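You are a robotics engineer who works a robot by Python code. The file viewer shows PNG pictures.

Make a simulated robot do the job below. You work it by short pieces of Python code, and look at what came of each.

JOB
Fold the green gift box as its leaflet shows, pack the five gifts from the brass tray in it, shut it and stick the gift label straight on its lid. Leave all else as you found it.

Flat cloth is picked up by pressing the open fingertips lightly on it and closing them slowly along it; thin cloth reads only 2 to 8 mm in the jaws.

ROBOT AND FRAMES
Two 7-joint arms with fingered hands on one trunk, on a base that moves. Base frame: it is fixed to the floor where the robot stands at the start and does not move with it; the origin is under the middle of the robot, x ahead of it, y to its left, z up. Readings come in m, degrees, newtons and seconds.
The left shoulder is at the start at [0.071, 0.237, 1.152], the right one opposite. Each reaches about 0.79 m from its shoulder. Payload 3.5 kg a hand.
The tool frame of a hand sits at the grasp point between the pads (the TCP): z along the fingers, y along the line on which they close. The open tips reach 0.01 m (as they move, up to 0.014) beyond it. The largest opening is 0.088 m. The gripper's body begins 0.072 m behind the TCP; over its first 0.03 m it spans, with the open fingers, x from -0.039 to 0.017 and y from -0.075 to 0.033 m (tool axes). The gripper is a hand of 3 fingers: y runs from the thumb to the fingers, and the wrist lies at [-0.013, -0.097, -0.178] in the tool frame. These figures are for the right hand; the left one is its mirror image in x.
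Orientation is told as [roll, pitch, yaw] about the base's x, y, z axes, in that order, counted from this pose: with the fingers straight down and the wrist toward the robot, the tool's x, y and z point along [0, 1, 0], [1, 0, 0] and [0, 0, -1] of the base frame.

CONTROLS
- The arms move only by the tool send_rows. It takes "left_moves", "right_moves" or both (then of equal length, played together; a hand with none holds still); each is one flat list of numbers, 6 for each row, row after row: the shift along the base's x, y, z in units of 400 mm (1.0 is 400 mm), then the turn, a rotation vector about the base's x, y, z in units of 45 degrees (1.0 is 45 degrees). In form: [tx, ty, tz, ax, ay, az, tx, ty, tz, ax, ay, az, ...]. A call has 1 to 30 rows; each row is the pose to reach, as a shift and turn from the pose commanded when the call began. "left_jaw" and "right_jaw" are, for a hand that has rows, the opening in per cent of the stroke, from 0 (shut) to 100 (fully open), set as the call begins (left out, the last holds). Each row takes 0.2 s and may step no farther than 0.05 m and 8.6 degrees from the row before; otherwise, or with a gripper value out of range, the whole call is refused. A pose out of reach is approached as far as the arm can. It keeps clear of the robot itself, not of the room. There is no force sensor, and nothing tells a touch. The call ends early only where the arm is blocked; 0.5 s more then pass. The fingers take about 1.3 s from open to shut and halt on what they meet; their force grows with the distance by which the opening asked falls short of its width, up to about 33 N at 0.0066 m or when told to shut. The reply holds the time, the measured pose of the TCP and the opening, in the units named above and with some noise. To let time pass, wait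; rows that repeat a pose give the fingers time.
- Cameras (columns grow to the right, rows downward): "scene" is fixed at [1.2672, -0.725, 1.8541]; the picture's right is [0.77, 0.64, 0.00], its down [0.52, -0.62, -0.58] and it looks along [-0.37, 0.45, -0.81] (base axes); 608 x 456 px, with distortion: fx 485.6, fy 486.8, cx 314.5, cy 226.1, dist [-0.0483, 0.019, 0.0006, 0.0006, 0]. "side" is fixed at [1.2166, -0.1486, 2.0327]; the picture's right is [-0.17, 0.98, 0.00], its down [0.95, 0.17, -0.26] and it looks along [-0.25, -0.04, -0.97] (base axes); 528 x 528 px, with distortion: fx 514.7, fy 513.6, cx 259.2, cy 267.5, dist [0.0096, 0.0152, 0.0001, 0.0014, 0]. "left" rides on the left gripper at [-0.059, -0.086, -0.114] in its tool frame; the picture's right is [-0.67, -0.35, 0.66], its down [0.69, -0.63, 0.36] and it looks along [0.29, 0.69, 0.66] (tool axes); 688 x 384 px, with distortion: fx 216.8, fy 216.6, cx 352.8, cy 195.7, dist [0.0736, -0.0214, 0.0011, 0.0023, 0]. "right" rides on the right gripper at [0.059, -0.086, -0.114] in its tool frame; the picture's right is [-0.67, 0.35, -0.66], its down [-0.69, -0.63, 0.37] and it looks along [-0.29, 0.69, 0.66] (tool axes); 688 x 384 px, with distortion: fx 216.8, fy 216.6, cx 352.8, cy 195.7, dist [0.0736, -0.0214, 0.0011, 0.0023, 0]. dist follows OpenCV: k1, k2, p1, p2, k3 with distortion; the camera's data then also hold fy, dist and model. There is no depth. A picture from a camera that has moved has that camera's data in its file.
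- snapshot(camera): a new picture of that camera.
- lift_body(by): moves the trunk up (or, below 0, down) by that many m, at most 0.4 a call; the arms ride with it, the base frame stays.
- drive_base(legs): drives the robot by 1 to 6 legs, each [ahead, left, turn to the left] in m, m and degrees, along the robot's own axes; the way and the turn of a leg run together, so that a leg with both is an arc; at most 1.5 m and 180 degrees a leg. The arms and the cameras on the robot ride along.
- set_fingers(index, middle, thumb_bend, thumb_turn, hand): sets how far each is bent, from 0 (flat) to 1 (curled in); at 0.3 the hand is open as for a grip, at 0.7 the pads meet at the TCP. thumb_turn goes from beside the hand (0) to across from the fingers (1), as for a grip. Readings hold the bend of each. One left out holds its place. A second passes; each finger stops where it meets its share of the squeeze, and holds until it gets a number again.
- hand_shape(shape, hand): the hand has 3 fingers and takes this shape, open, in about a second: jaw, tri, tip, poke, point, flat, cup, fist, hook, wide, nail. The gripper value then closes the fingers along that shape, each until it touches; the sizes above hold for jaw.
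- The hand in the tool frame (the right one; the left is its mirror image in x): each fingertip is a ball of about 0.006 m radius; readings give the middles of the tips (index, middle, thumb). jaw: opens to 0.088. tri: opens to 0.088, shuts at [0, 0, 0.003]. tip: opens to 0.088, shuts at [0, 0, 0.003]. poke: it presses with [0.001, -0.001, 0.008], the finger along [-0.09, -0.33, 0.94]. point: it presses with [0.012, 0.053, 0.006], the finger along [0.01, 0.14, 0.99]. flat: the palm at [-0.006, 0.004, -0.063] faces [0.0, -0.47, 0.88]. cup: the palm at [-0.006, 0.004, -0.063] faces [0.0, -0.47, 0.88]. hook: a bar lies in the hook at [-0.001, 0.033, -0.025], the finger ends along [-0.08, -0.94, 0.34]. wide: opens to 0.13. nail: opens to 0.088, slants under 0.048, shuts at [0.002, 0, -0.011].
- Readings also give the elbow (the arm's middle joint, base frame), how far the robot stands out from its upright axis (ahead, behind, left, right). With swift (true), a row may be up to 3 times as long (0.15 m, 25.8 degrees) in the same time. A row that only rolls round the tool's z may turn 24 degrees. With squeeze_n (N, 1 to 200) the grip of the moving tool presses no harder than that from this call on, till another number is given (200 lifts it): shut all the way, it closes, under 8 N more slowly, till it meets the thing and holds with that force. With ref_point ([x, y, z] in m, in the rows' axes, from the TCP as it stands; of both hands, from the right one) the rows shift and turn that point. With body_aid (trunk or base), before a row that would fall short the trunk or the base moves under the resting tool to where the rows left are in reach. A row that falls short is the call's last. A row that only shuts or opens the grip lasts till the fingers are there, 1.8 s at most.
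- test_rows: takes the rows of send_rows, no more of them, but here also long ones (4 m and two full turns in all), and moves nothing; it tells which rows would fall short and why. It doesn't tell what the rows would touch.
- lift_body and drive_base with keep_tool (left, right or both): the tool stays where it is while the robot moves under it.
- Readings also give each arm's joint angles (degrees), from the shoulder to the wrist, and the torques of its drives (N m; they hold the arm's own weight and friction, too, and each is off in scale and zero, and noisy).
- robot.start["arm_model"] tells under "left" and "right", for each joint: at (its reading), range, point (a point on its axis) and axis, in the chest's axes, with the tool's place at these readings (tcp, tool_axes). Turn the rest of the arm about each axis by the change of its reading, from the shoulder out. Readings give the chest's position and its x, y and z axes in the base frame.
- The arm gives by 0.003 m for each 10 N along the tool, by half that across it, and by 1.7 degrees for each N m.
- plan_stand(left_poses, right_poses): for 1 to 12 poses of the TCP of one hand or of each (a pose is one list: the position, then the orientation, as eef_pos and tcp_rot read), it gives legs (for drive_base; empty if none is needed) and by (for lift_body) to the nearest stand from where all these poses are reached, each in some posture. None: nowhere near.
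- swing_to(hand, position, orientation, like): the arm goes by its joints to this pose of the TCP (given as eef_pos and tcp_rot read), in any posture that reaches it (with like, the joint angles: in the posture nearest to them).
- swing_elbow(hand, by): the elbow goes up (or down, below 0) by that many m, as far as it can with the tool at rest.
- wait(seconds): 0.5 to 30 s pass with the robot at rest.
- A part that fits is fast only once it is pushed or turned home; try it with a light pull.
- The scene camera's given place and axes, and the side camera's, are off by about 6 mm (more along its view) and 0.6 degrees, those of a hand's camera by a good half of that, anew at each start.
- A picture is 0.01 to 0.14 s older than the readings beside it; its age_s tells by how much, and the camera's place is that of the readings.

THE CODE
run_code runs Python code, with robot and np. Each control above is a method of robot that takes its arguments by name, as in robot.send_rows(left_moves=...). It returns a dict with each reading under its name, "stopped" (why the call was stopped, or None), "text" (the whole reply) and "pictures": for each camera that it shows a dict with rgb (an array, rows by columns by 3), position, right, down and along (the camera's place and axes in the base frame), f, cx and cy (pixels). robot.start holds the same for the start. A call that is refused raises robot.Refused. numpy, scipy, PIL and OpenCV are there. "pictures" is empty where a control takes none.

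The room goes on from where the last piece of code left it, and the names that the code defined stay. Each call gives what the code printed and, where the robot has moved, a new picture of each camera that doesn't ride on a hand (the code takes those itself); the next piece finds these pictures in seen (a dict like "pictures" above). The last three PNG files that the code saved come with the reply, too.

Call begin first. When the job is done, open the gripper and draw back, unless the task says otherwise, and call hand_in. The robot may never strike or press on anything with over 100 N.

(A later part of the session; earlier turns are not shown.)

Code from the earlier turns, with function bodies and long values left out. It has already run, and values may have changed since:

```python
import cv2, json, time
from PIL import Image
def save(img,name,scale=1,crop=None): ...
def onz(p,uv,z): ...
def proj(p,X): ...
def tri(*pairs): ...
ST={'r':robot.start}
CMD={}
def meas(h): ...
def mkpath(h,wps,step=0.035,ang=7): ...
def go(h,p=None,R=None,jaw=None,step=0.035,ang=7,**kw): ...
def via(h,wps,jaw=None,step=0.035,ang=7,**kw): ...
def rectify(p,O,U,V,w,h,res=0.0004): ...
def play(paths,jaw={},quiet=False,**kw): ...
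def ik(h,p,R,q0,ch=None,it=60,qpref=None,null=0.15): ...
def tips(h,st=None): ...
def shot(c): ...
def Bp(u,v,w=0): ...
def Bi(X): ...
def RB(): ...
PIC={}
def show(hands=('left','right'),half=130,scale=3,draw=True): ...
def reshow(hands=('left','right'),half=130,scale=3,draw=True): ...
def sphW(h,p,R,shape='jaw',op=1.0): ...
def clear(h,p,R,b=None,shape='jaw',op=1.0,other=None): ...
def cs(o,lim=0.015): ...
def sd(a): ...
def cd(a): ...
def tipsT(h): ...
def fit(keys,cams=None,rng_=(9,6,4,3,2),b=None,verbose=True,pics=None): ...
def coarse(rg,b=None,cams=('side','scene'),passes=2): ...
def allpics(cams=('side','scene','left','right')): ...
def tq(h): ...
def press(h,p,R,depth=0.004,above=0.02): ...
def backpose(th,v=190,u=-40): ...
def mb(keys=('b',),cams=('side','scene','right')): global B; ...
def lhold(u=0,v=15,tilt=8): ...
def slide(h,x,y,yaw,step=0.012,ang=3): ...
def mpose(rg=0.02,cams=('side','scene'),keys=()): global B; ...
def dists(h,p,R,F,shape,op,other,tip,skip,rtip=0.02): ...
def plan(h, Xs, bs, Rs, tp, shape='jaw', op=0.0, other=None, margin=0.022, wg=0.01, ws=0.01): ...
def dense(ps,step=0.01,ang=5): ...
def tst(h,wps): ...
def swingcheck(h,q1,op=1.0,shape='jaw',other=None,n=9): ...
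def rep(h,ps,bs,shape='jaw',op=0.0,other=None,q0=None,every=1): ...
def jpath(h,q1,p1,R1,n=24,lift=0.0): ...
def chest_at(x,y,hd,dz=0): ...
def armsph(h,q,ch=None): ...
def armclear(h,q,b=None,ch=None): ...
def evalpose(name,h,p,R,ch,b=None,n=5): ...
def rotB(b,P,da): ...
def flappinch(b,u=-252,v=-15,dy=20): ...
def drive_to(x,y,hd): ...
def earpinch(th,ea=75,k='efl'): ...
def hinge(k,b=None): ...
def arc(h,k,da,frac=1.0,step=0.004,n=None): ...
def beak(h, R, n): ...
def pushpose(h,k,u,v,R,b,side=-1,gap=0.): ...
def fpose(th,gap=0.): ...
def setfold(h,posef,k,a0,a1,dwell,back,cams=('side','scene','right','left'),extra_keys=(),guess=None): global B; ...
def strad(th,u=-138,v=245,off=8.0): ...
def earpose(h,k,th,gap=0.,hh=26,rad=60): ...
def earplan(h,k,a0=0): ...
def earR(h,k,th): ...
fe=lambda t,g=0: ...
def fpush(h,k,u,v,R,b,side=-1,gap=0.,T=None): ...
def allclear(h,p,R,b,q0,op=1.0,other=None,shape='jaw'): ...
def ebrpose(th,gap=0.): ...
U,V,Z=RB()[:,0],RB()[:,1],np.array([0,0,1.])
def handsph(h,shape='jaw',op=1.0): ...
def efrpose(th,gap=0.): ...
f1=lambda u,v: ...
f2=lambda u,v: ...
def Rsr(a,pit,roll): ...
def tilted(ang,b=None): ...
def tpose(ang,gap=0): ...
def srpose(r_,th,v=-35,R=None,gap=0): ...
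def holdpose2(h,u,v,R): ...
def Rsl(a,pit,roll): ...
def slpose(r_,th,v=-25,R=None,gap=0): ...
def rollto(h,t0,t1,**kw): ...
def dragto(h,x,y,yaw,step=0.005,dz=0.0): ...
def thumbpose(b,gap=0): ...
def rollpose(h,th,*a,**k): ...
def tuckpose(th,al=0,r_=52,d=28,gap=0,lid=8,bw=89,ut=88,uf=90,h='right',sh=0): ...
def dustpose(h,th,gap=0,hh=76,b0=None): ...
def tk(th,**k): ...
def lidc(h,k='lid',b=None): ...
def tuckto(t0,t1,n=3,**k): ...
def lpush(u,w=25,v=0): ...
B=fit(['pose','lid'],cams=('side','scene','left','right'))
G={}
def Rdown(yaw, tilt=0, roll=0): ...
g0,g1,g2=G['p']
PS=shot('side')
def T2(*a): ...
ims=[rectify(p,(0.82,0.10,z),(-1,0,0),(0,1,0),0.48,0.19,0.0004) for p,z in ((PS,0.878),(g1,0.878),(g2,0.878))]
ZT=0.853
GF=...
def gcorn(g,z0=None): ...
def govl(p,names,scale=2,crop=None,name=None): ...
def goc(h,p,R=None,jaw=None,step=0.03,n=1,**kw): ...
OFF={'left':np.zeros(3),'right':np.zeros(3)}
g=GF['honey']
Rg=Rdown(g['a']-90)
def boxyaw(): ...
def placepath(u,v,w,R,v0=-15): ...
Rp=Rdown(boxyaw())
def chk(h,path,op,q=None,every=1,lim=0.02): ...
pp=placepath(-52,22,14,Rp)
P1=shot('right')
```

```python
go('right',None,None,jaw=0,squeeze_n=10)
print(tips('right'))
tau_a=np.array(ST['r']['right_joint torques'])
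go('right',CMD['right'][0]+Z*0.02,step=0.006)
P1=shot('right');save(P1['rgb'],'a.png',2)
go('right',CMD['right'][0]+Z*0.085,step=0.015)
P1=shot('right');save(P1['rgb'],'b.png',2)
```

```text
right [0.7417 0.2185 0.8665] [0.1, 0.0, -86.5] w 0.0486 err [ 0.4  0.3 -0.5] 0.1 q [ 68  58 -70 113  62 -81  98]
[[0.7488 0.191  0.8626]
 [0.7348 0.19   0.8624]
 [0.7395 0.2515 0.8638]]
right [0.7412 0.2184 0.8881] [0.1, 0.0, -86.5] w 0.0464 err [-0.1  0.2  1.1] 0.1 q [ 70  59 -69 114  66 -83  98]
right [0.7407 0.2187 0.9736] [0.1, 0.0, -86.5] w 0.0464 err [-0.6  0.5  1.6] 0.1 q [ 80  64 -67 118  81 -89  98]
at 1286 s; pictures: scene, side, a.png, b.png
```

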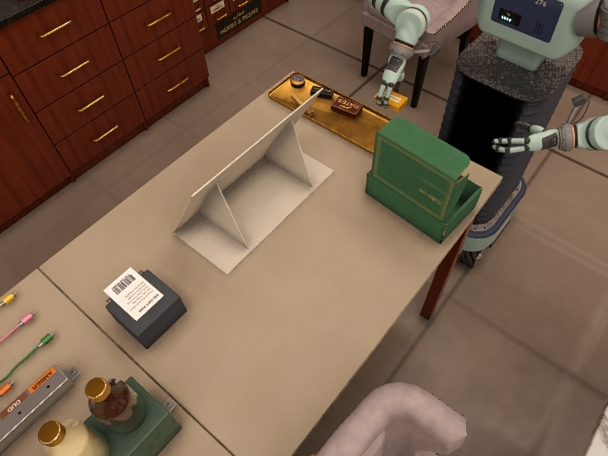

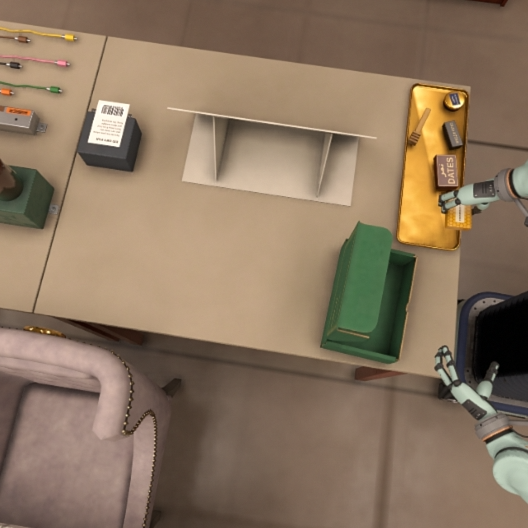

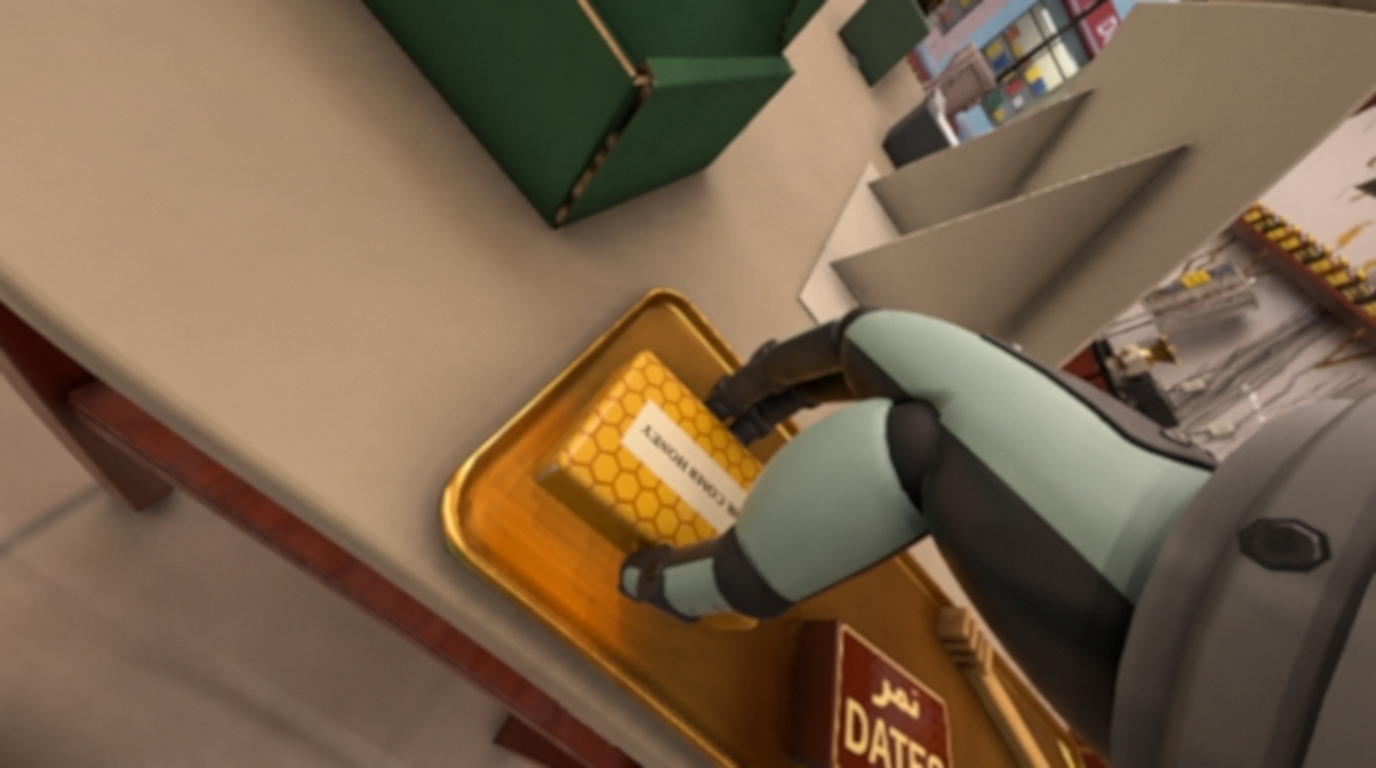

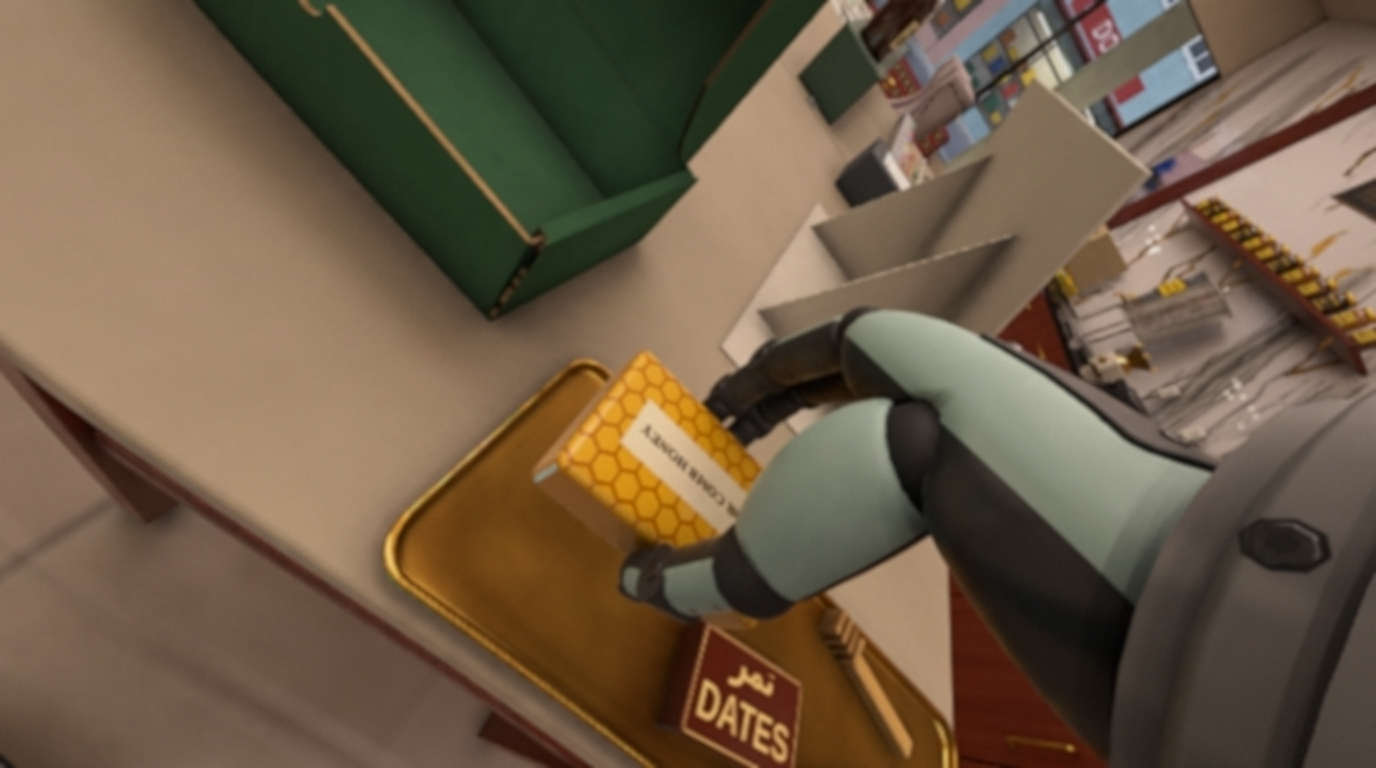

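```python
def inhand(p,pts,ztop):
    pT,RT=meas('right');o=[]
    for u,v in pts:
        X=onz(p,(u/2-0.25,v/2-0.25),ztop);o.append(RT.T@(X-pT)*1000)
    return np.round(o,1)
pT=meas('right')[0]
print(inhand(P1,[(647,349),(548,466),(755,622),(762,462)],pT[2]+0.0058))
go('left',[1.17,0.33,1.05])
go('right',[0.70,0.24,0.975])
drive_to(0.98,0.665,-90)
print(meas('right'),ST['r']['right_width'])
pp=placepath(-55,22,14,Rp)
chk('right',mkpath('right',pp,0.04),0.7)
```

```text
[[ 39.7  25.4  -5.7]
 [ 41.  -29.1  -5.7]
 [-39.  -25.1  -5.9]
 [-22.1  26.3  -5.8]]
left [1.1688 0.3311 1.0509] [-67.9, -0.1, -96.9] w 0.0873 err [-1.2  1.1  0.9] 0.3 q [ 106  112 -122  121 -156  -38  -29]
right [0.7    0.2401 0.9741] [0.1, -0.2, -86.5] w 0.0456 err [ 0.   0.1 -0.9] 0.2 q [ 77  73 -65 123  81 -85  94]
[0.9814, 0.6632, -89.9] None 
(array([0.7808, 0.1603, 0.9757]), array([[ 0.998 ,  0.0628,  0.0001],
       [ 0.0628, -0.998 , -0.0017],
       [ 0.    ,  0.0017, -1.    ]])) 0.0454
[150 -80 122] {} {} [ 79  66 -65 121  82 -91 101] 
[116 -77 120] {} {} [ 81  59 -66 118  82 -96 106] 
[ 81 -74 118] {} {} [  83   52  -67  114   83 -100  111] 
[ 47 -70 117] {} {} [  85   46  -69  109   83 -103  115] 
[ 13 -67 115] {} {} [  87   39  -70  104   83 -106  117] 
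[-21 -63 114] {} {} [  89   33  -70   98   83 -107  119] 
[-55 -60 112] {} {} [  91   26  -70   90   83 -108  120] 
[-55 -38 110] {} {} [  90   25  -68   85   80 -105  114] 
[-55 -15 108] {} {} [  89   23  -66   79   78 -102  108] 
[-55  -4  84] {} {} [ 86  21 -65  75  73 -99 105] 
[-55   7  60] {} {} [ 83  18 -64  70  68 -96 101] 
[-55  22  35] {'b': 9, 'lid': 11} {'At': 38} [ 81  15 -63  64  62 -90  96] 
[-55  22  14] {'base': 4, 'b': 9, 'lid': 16, 'table': 7} {} [ 78  13 -61  62  58 -89  94]
at 1290 s; pictures: scene, side
```

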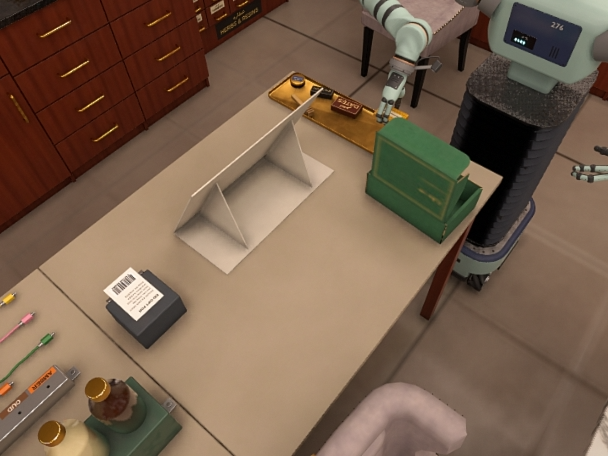

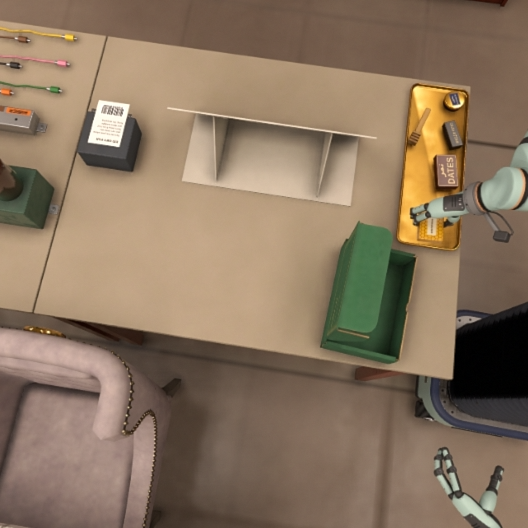

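```python
pp=placepath(-52,24,20,Rp)
via('right',pp[:2],step=0.025)
via('right',pp[2:4],step=0.012)
goc('right',*pp[4],step=0.006)
show(hands=('right',))
```

```text
right [1.0116 0.0755 0.959 ] [0.2, 0.1, -93.5] w 0.0454 err [ 0.1 -0.5 -1.5] 0.4 q [ 92  26 -72  81  80 -98 110]
right [1.009  0.0377 0.8862] [0.1, 0.0, -94.0] w 0.0455 err [ 0.1  0.6 -1.3] 0.2 q [ 87  19 -74  66  70 -85 100]
right at [1.0084 0.0381 0.8728] e [-0.5  1.   0.3] w 0.0462 q [ 86  18 -75  64  68 -83 100]
at 1297 s; pictures: scene, side, fix.png, right.png
```

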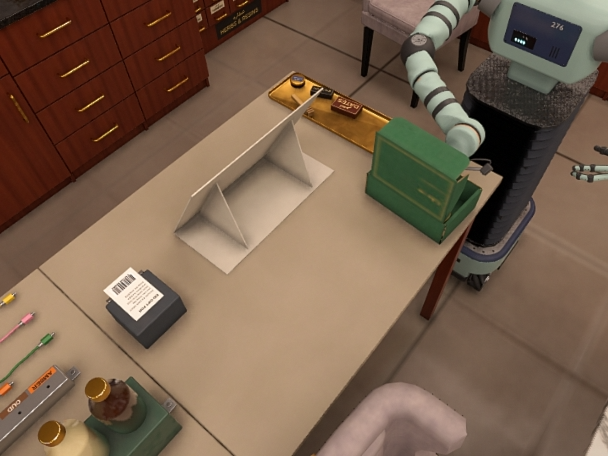

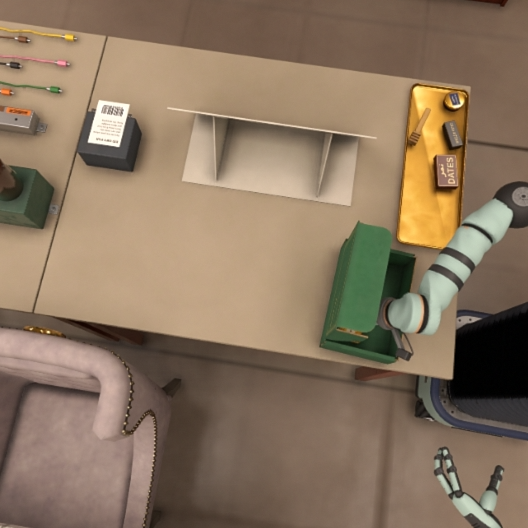

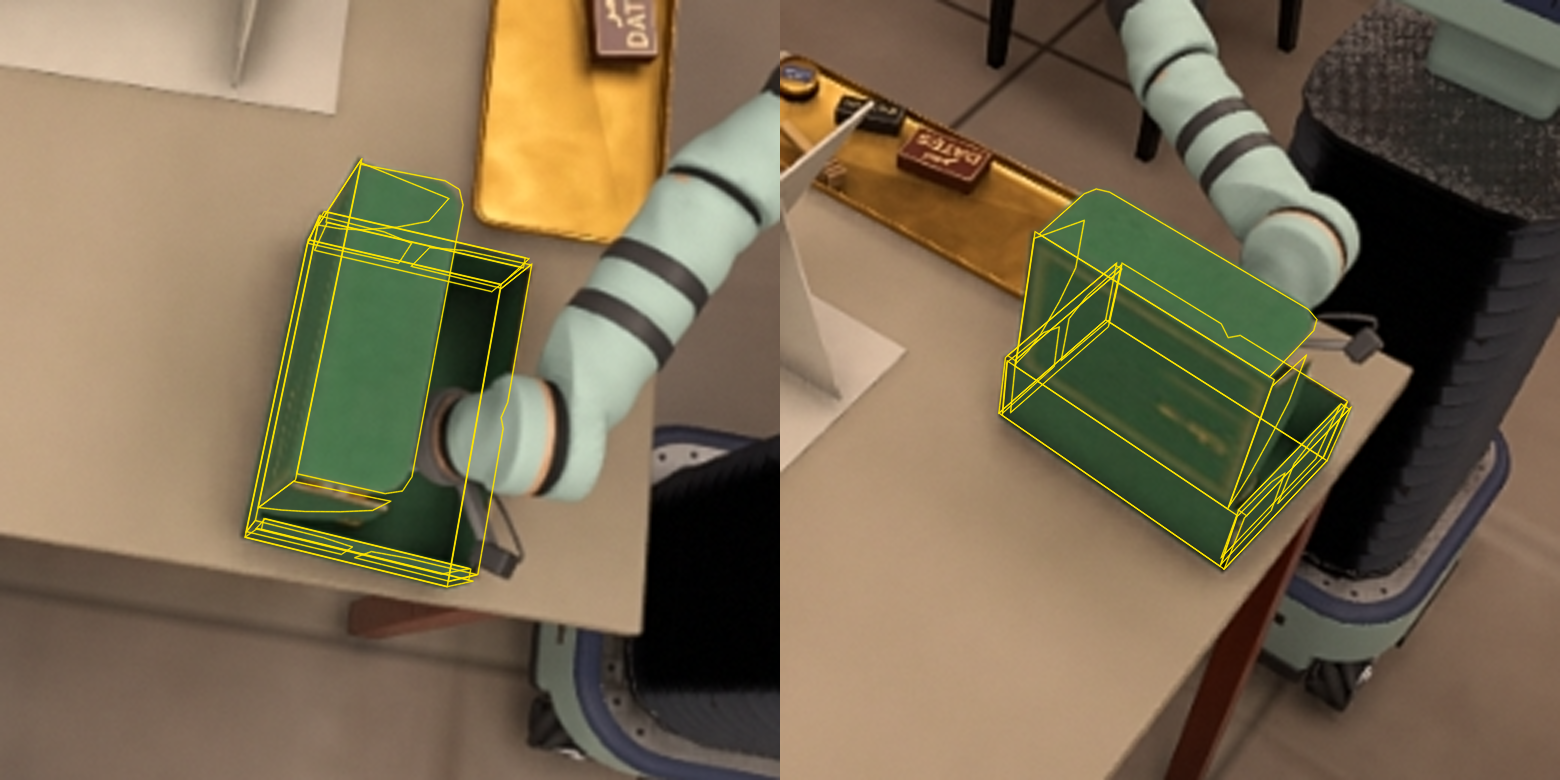

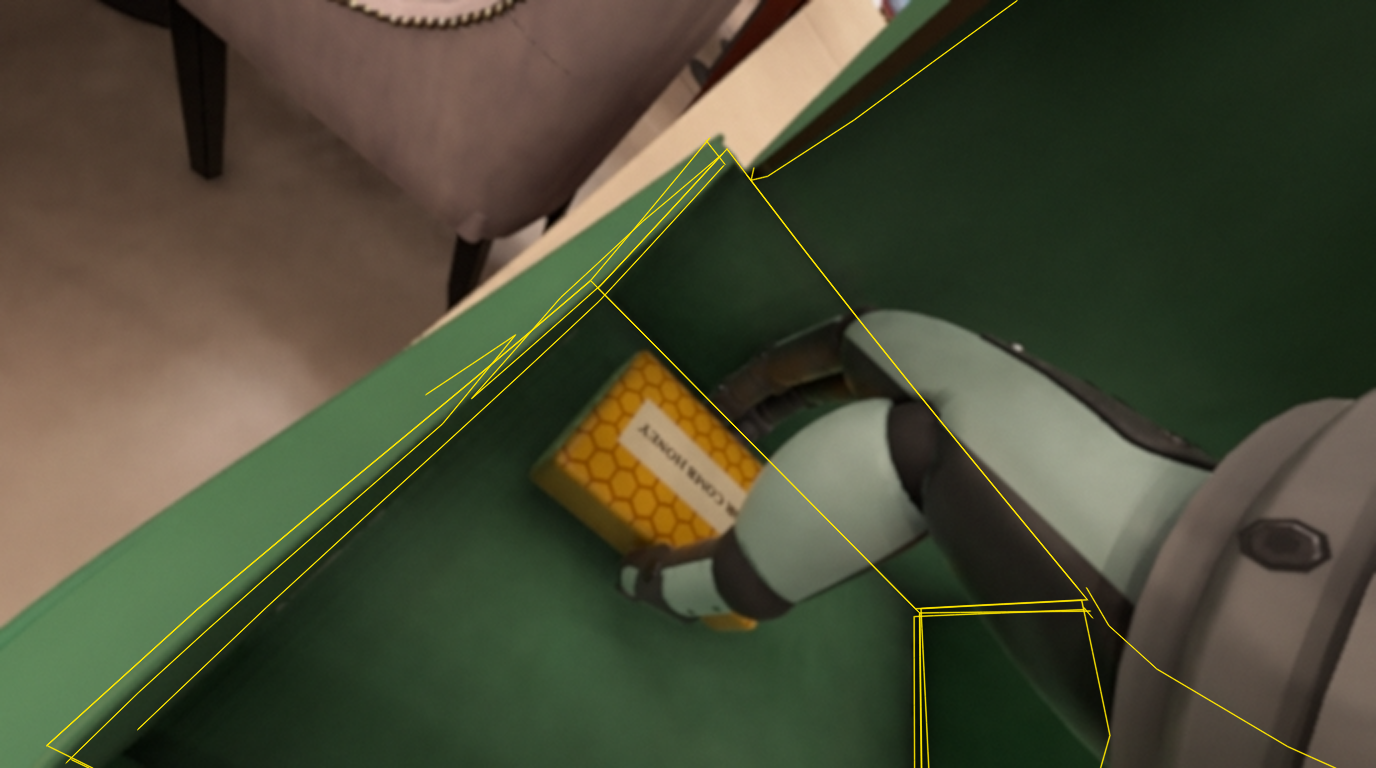

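```python
goc('right',Bp(-52,24,13.5),Rp,step=0.003,n=0)
go('right',None,None,jaw=70)
via('right',[(Bp(-52,22,42)+OFF['right'],Rp),(Bp(-52,-10,48)+OFF['right'],Rp)],step=0.012)
def maxy(op,hmax):
    X,r=sphW('right',np.zeros(3),np.eye(3),'jaw',op);dz=np.maximum(0,-hmax-X[:,2]);ok=dz<r
    return (X[ok,1]+np.sqrt(r[ok]**2-dz[ok]**2)).max(),(X[ok,1]-np.sqrt(r[ok]**2-dz[ok]**2)).min()
for op in (0,0.25,0.5): print(op,maxy(op,0.007),maxy(op,0.065))
def setg(k,u,v,a=0):
    X=Bp(u,v,0);GF[k].update(c=[X[0],X[1]],a=boxyaw()+90+a,z=0.8525)
GF['honey']['L']=0.078
setg('honey',-53,23,-1.5)
P1=shot('right');govl(P1,['honey'],2,None,'a.png')
```

```text
right at [1.0081 0.0371 0.8672] e [-0.8  0.   1.2] w 0.0458 q [ 85  18 -75  64  67 -82  99]
right [1.0079 0.0374 0.8673] [0.2, 0.0, -94.0] w 0.0631 err [-0.6  0.9  0.1] 0.3 q [ 85  18 -75  64  67 -82  99]
right [1.0112 0.0709 0.9007] [0.2, -0.1, -94.0] w 0.0617 err [ 0.4  0.4 -1. ] 0.3 q [ 87  22 -75  77  72 -92 109]
0 (np.float64(0.016939764006518792), np.float64(-0.013833333333333333)) (np.float64(0.03858300524425836), np.float64(-0.028999999999999998))
0.25 (np.float64(0.02721852275599992), np.float64(-0.02351197827700499)) (np.float64(0.03858300524425836), np.float64(-0.032))
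0.5 (np.float64(0.037328523861716624), np.float64(-0.03375)) (np.float64(0.0425), np.float64(-0.035))
at 1301 s; pictures: scene, side, a.png
```

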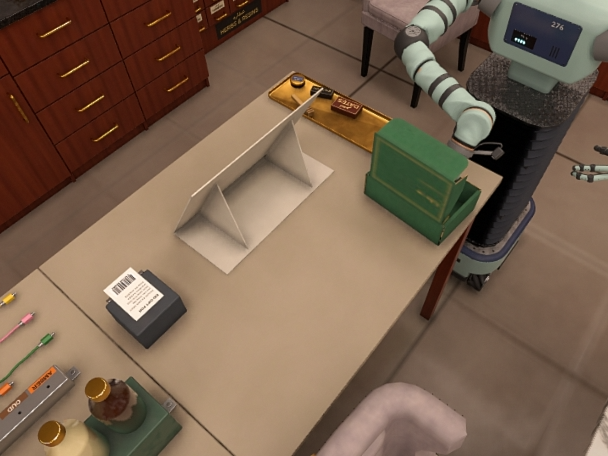

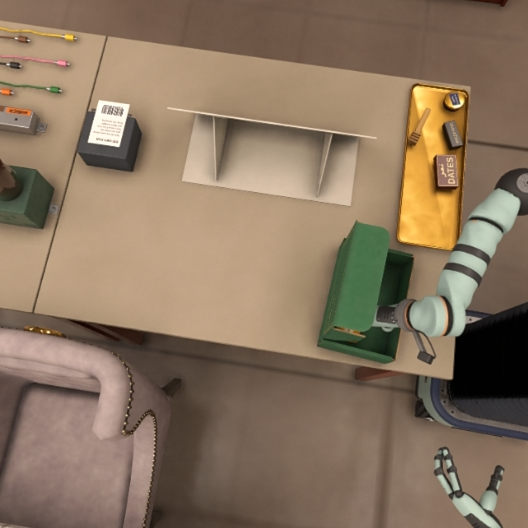

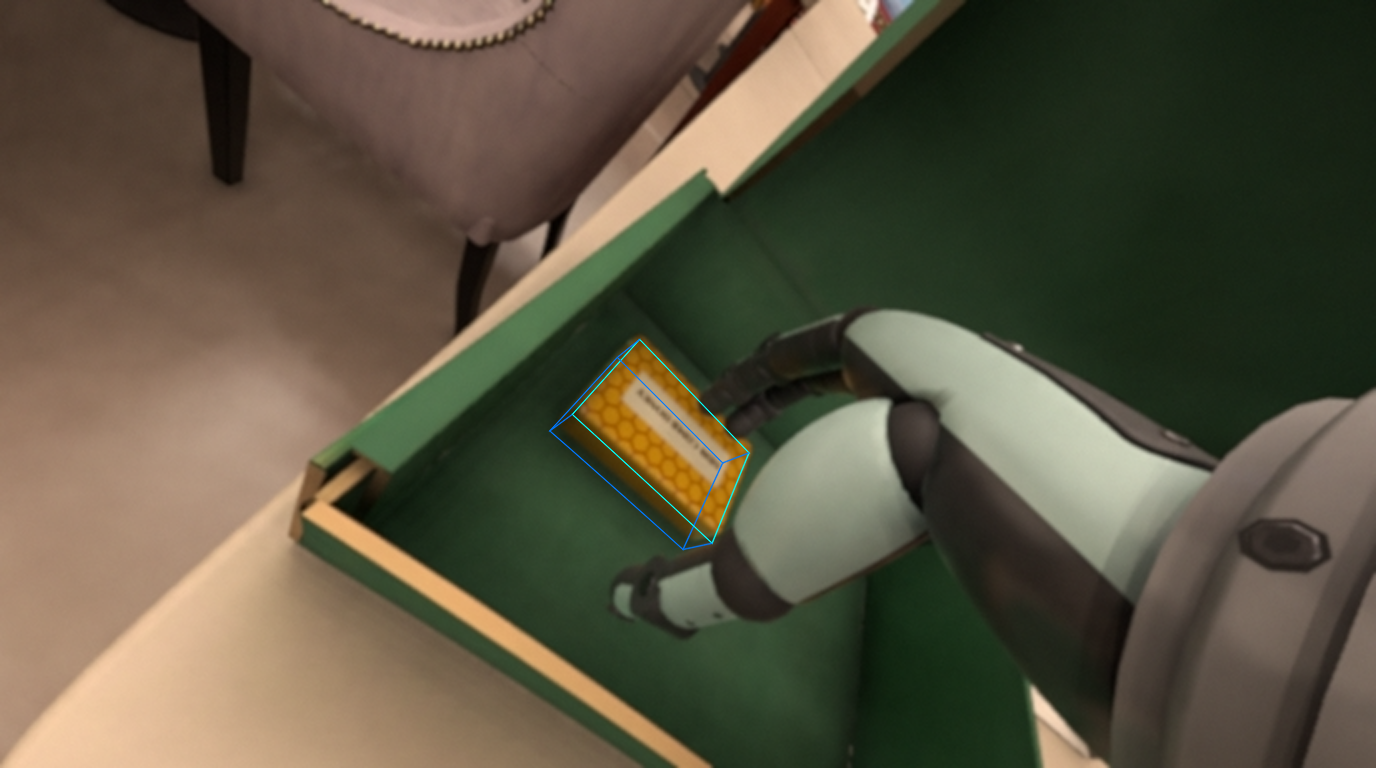

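```python
Bold=dict(B)
show(hands=('right',))
B=coarse({'x':0.008,'y':0.012,'yaw':3})
B=fit(['pose','lid'],cams=('side','scene','right'));reshow(('right',))
print(Bold['x'],Bold['y'],Bold['yaw'])
print(tipsT('right') if 'tipsT' in globals() else '')
```

```text
coarse {'x': 0.957, 'y': 0.06, 'yaw': -184.563}
fit x 0.9591(±0.2), y 0.0572(±0.2), yaw -184.6(±0.1), lid 3.5(±0.2)
0.9585759520426766 0.06446453782825426 -183.81328963475605
[[ 0.0056  0.036   0.0034]
 [-0.0087  0.0367  0.0035]
 [ 0.0009 -0.0381  0.0031]]
at 1301 s; pictures: fix.png, right.png
```

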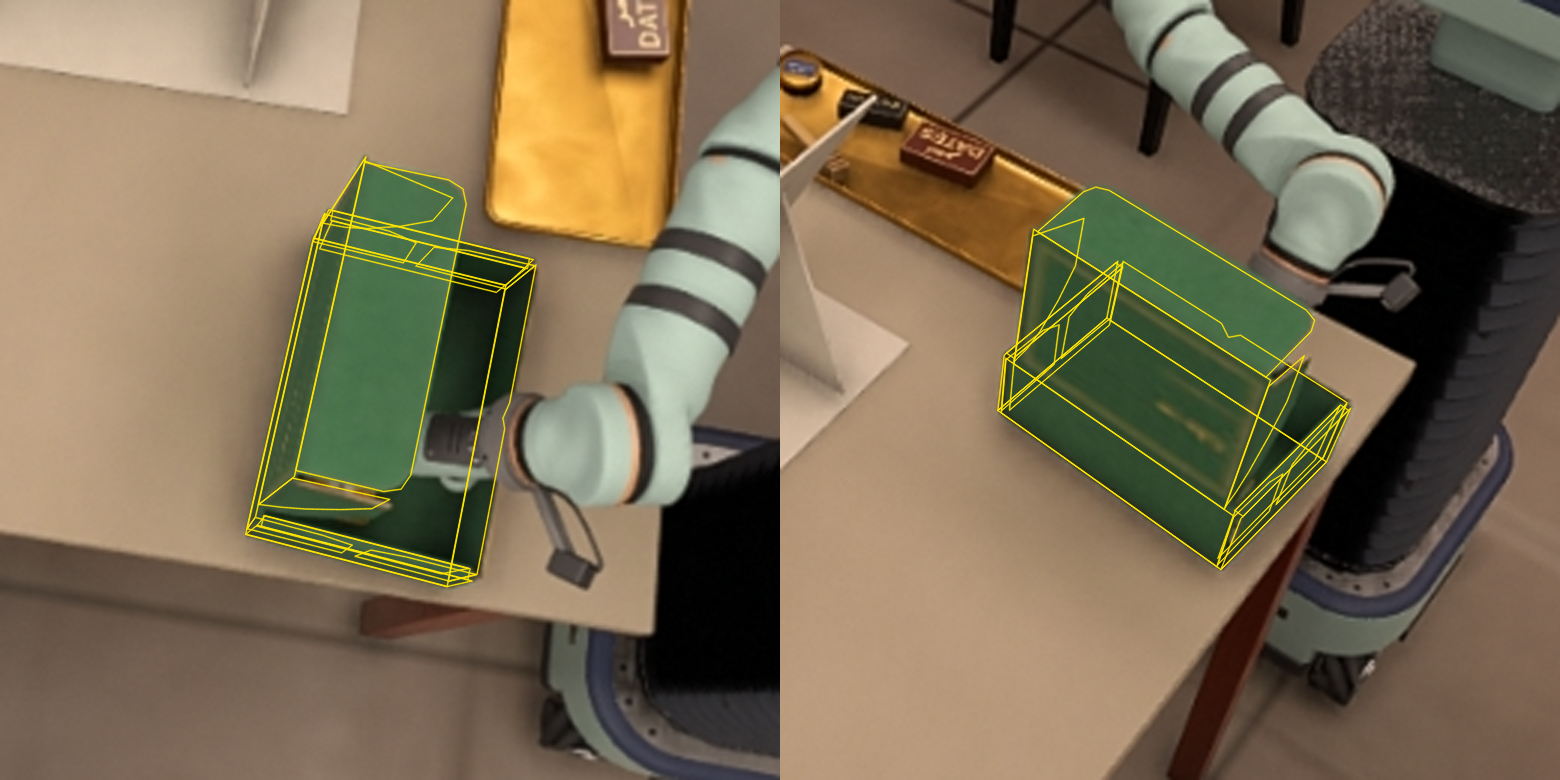

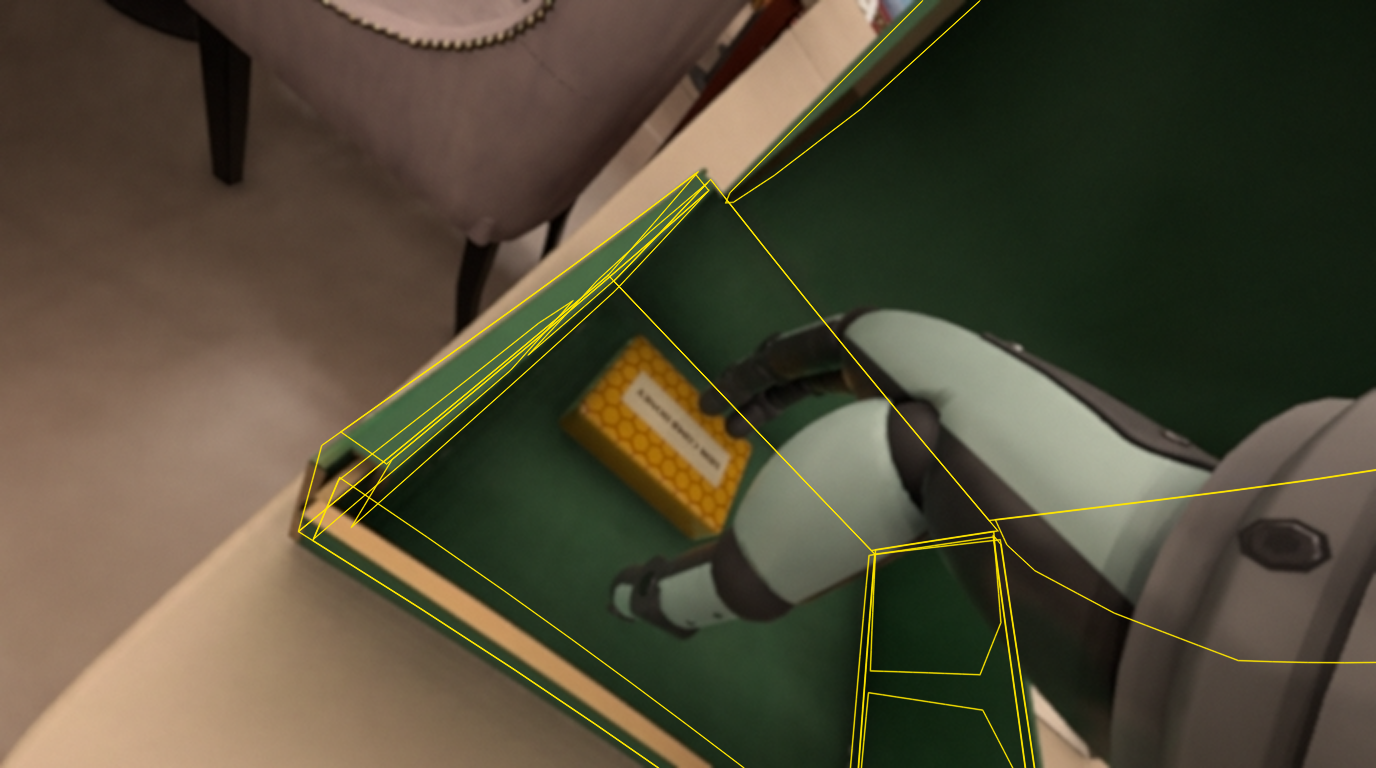

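```python
B2=dict(B,y=B['y']+0.003,f=85)
B2=fit(['pose','f','b','lid','sl'],cams=('side','scene','right'),b=B2,rng_=(7,5,4,3,2))
Bk=B;B=B2;reshow(('right',));
P1=PIC['right']
print([np.round(Bi(onz(P1,(u/2-0.25,v/2-0.25),0.8525+0.0195)),1) for u,v in ((641,336),(579,409),(717,535),(752,449))])
print('front wall top',[np.round(Bi(onz(P1,(u/2-0.25,v/2-0.25),0.8525+0.075)),1) for u,v in ((320,503),(500,617),(710,765),(304,517),(672,765))])
print('back crease',[np.round(Bi(onz(P1,(u/2-0.25,v/2-0.25),0.8525+0.075)),1) for u,v in ((728,199),(800,290))],'floor back',[np.round(Bi(onz(P1,(u/2-0.25,v/2-0.25),0.8525)),1) for u,v in ((620,288),(680,350))])
```

```text
fit x 0.9603(±0.2), y 0.0568(±0.3), yaw -184.7(±0.1), f 86.0(±0.4), b 86.3(±0.4), lid 6.0(±0.5), sl 91.1(±0.3)
[array([-89.9,  43.5,  19.5]), array([-89.5,  -7.5,  19.5]), array([-11.2,  -7.4,  19.5]), array([-10.5,  44. ,  19.5])]
front wall top [array([-115.4,  -84.8,   75. ]), array([-83.5, -84.1,  75. ]), array([-30.9, -83.8,  75. ]), array([-115.3,  -87.2,   75. ]), array([-39.8, -87.2,  75. ])]
back crease [array([-106.4,   81.5,   75. ]), array([-56.2,  81.4,  75. ])] floor back [array([-112. ,   77.2,    0. ]), array([-66.3,  77.9,   0. ])]
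at 1301 s; pictures: fix.png, right.png
```

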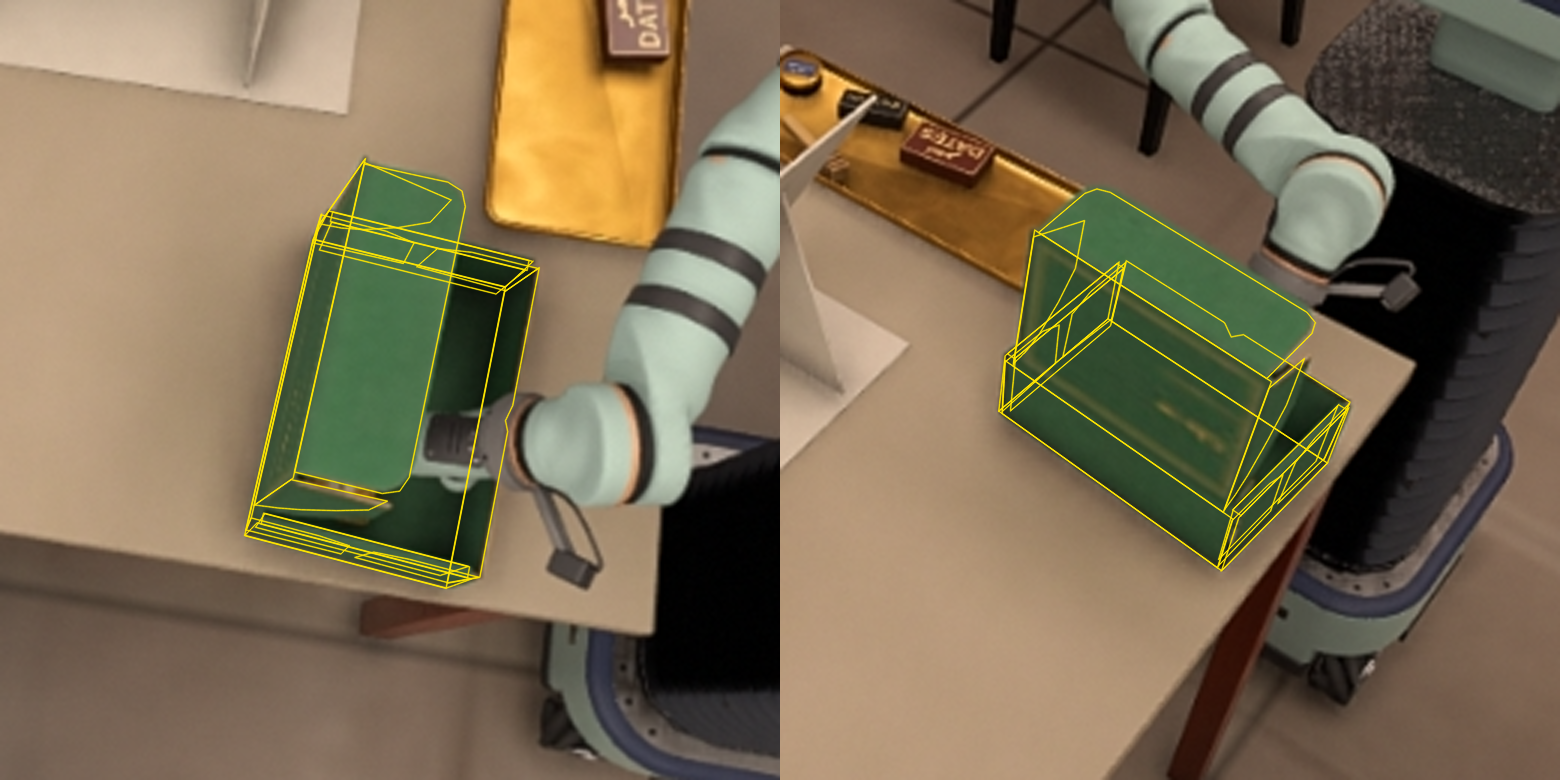

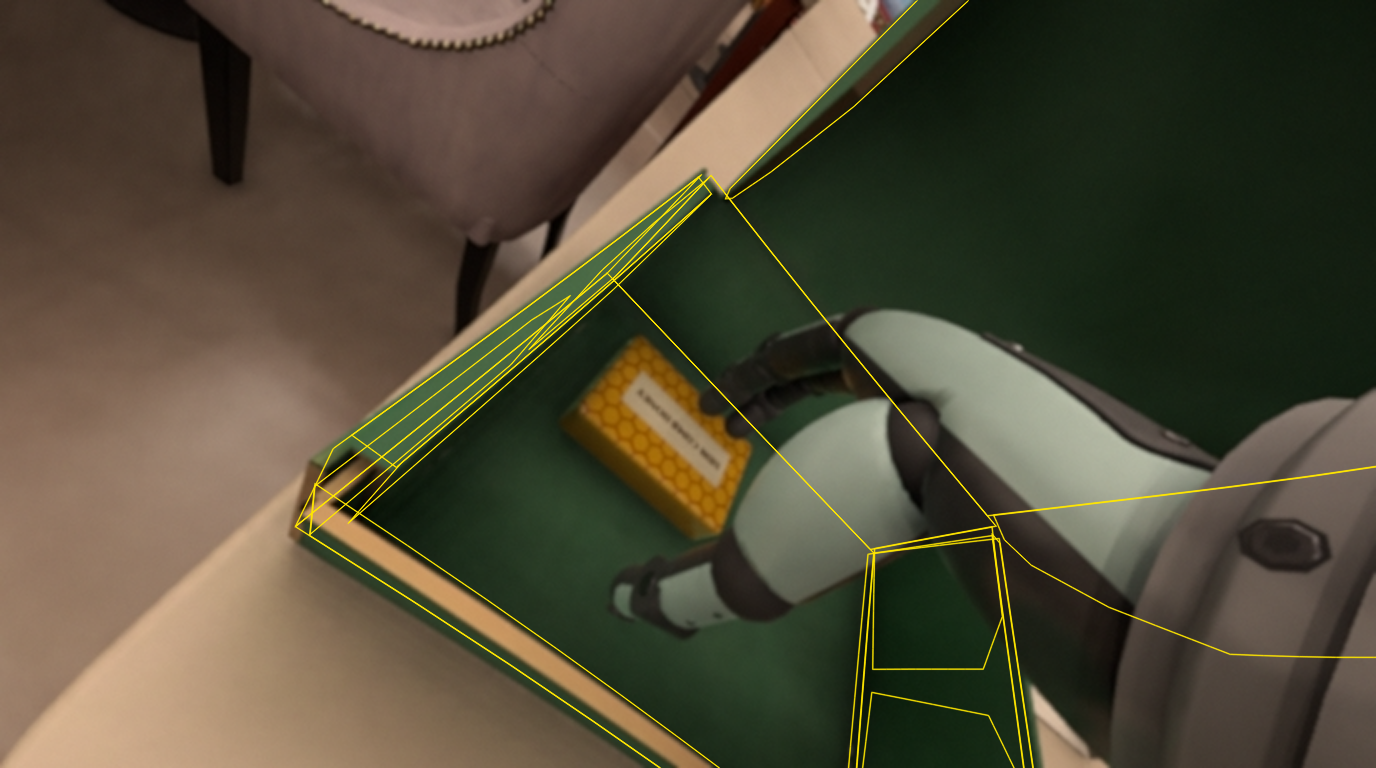

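```python
Rp=Rdown(boxyaw())
def nudge(u,v0,v1,w=12.5):
    go('right',Bp(u,v0,48)+OFF['right'],Rp,jaw=0,step=0.012,quiet=True)
    go('right',None,None,quiet=True)
    goc('right',Bp(u,v0,w),Rp,step=0.01)
    go('right',Bp(u,v1,w)+OFF['right'],Rp,step=0.004)
    via('right',[(Bp(u,v1-10,w+2)+OFF['right'],Rp),(Bp(u,-15,50)+OFF['right'],Rp)],step=0.012)
go('right',None,None,jaw=0)
nudge(-52,-32,7)
show(hands=('right',))
B=fit(['pose','lid'],cams=('side','scene','right'),rng_=(7,5,4,3,2));reshow(('right',))
```

```text
right [1.0113 0.0706 0.9007] [0.2, 0.0, -94.0] w 0.0001 err [ 0.5  0.1 -1. ] 0.3 q [ 87  22 -75  77  72 -92 109]
right at [1.0154 0.0845 0.8635] e [ 0.6  0.  -1.5] w 0.0001 q [ 84  21 -77  77  68 -91 112]
right [1.0129 0.0462 0.8661] [0.1, 0.0, -94.6] w 0.0001 err [0.3 1.2 0.1] 0.2 q [ 85  18 -75  65  67 -84 102]
right [1.0137 0.0667 0.9034] [0.1, 0.0, -94.6] w 0.0001 err [-0.7 -0.2 -0.1] 0.2 q [ 88  22 -75  75  73 -92 108]
fit x 0.9598(±0.2), y 0.0487(±0.2), yaw -185.9(±0.1), lid 5.9(±0.2)
at 1310 s; pictures: scene, side, fix.png, right.png
```

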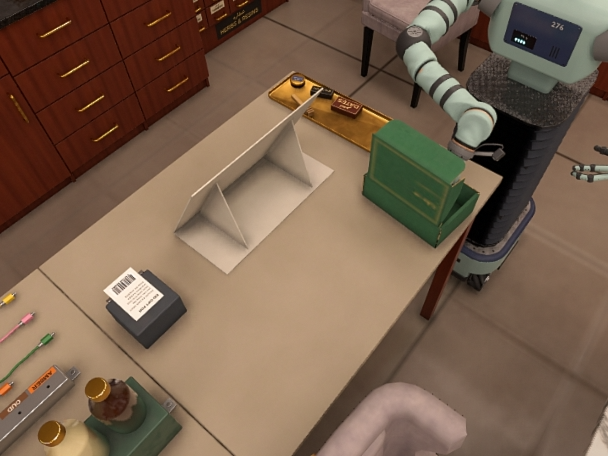

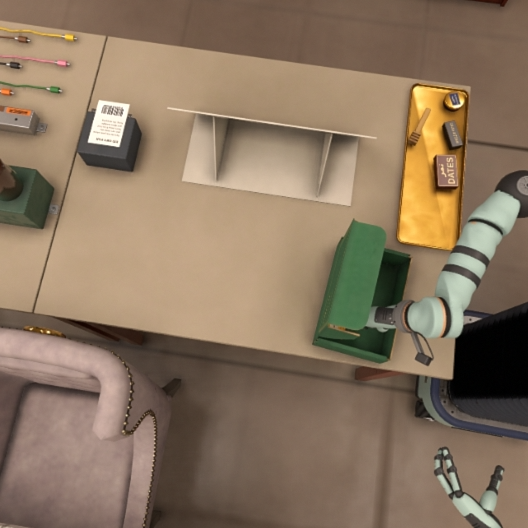

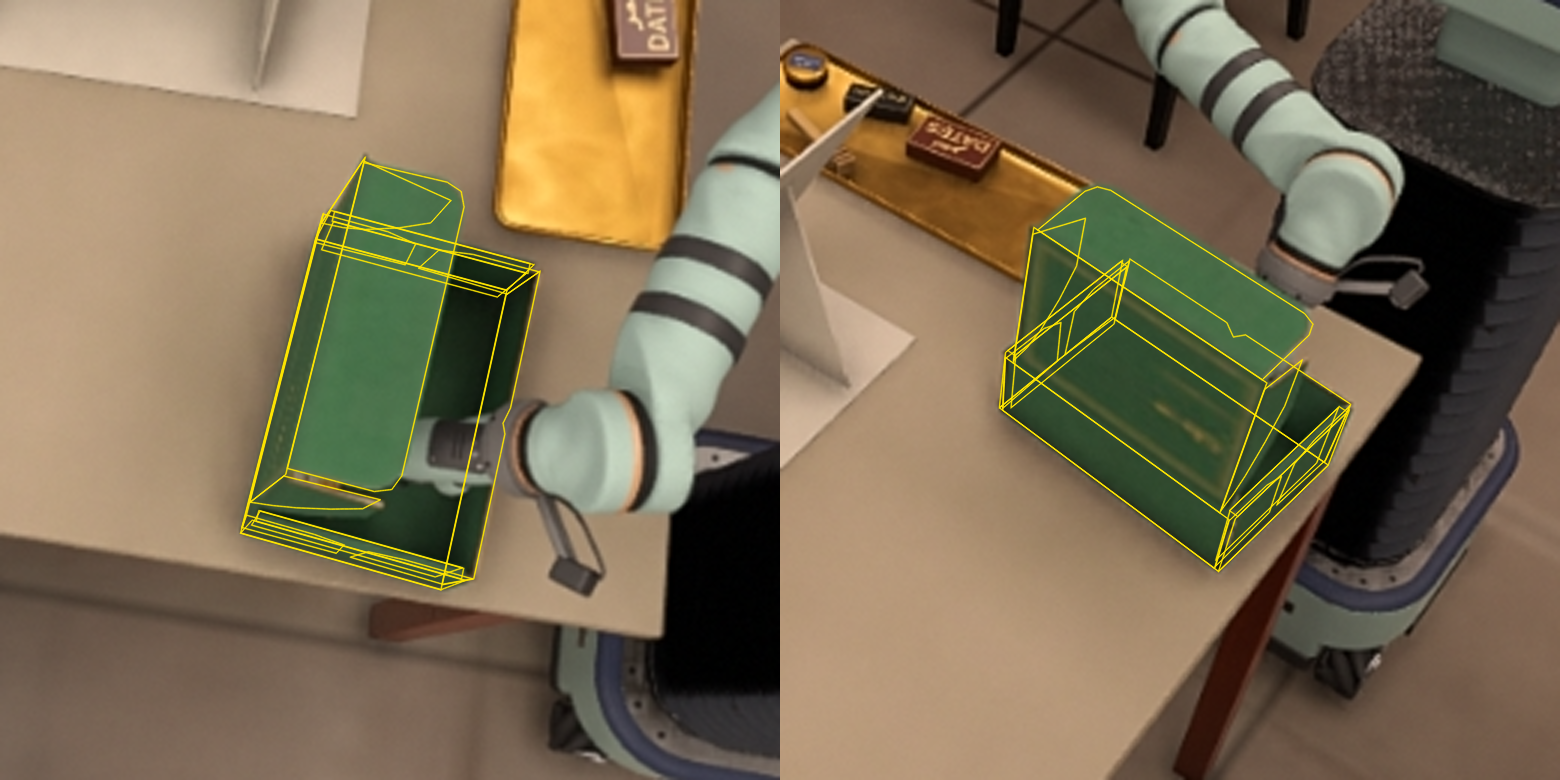

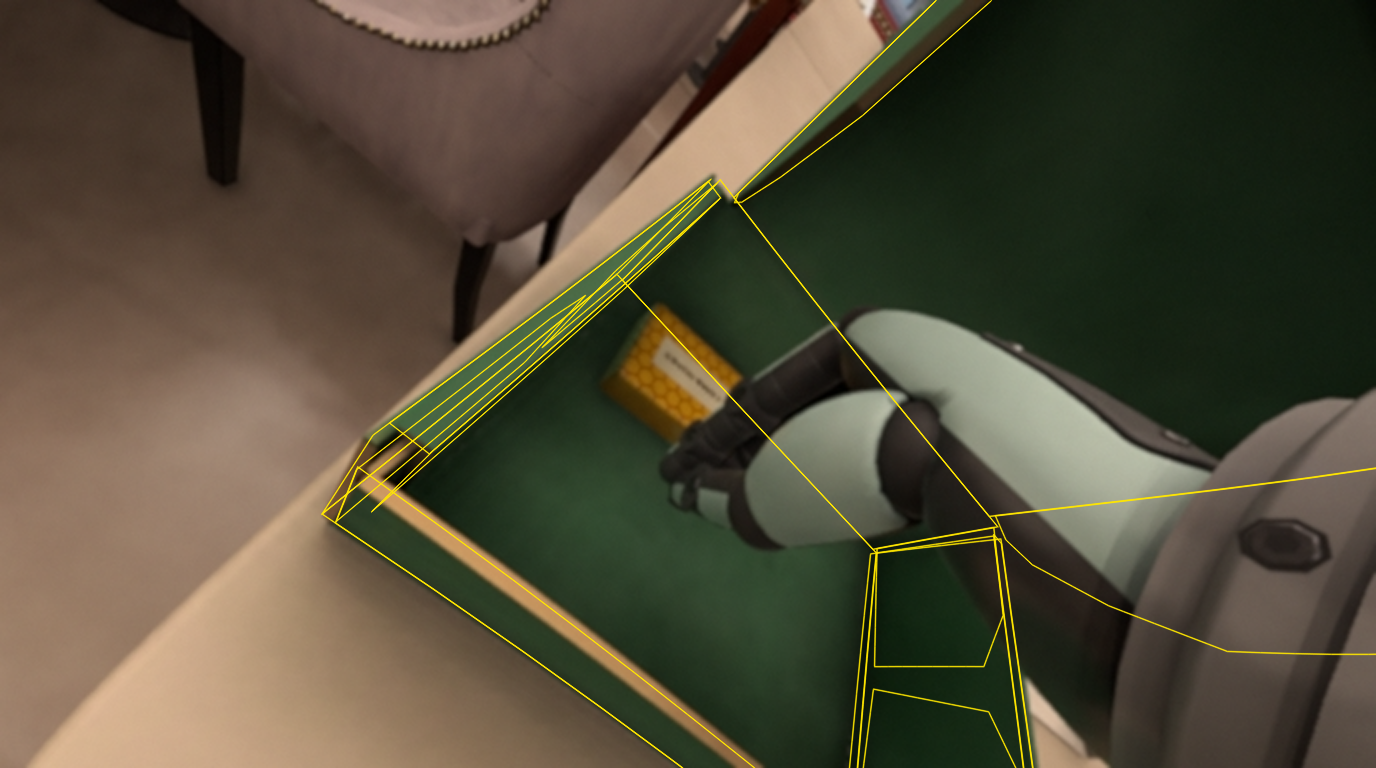

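```python
P1=PIC['right']
print([np.round(Bi(onz(P1,(u/2-0.25,v/2-0.25),0.8525+0.0195)),1) for u,v in ((660,303),(611,368))])
Rp=Rdown(boxyaw())
def leave(): via('right',[(Bp(Bi(meas('right')[0])[0],-25,100),Rp),(Bp(60,-80,120),Rp)],step=0.025,quiet=True)
def hover(k,jaw,dy=-0.002,z=0.905,along=0.0,yaw=None):
    g=GF[k];Rg=Rdown(g['a']-90 if yaw is None else yaw);c=np.array([*g['c'],0])-Rg[:,1]*dy+along*np.array([cd(g['a']),sd(g['a']),0])
    path=mkpath('right',[(c+Z*0.965,Rg)],0.035);chk('right',path,0.8,every=4)
    play({'right':path},{'right':jaw},quiet=True)
    goc('right',c+Z*z,Rg,step=0.02)
    P=shot('right');govl(P,[k],3,(150,50,500,384),'a.png');print(tips('right'));return c,Rg,P
leave()
c,Rg,P1=hover('dates',68)
```

```text
[array([-96.8,  65. ,  19.5]), array([-93.3,  13.1,  19.5])]
[ 92 -85 119] {} {} [  84   52  -69  113   84 -103  117] 
[ 219 -105  116] {} {} [ 67  76 -57 126  80 -86  93] 
[ 346 -125  113] {} {} [ 45 102 -45 125  84 -54  58] 
[ 378 -130  112] {} {} [ 41 107 -44 122  89 -44  47] 
right at [0.597  0.2154 0.9048] e [-0.3 -1.6 -0.2] w 0.0605 q [ 50 103 -63 121  73 -38  54]
[[0.6078 0.1806 0.901 ]
 [0.5927 0.1784 0.9017]
 [0.5914 0.2524 0.9013]]
at 1317 s; pictures: scene, side, a.png
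```

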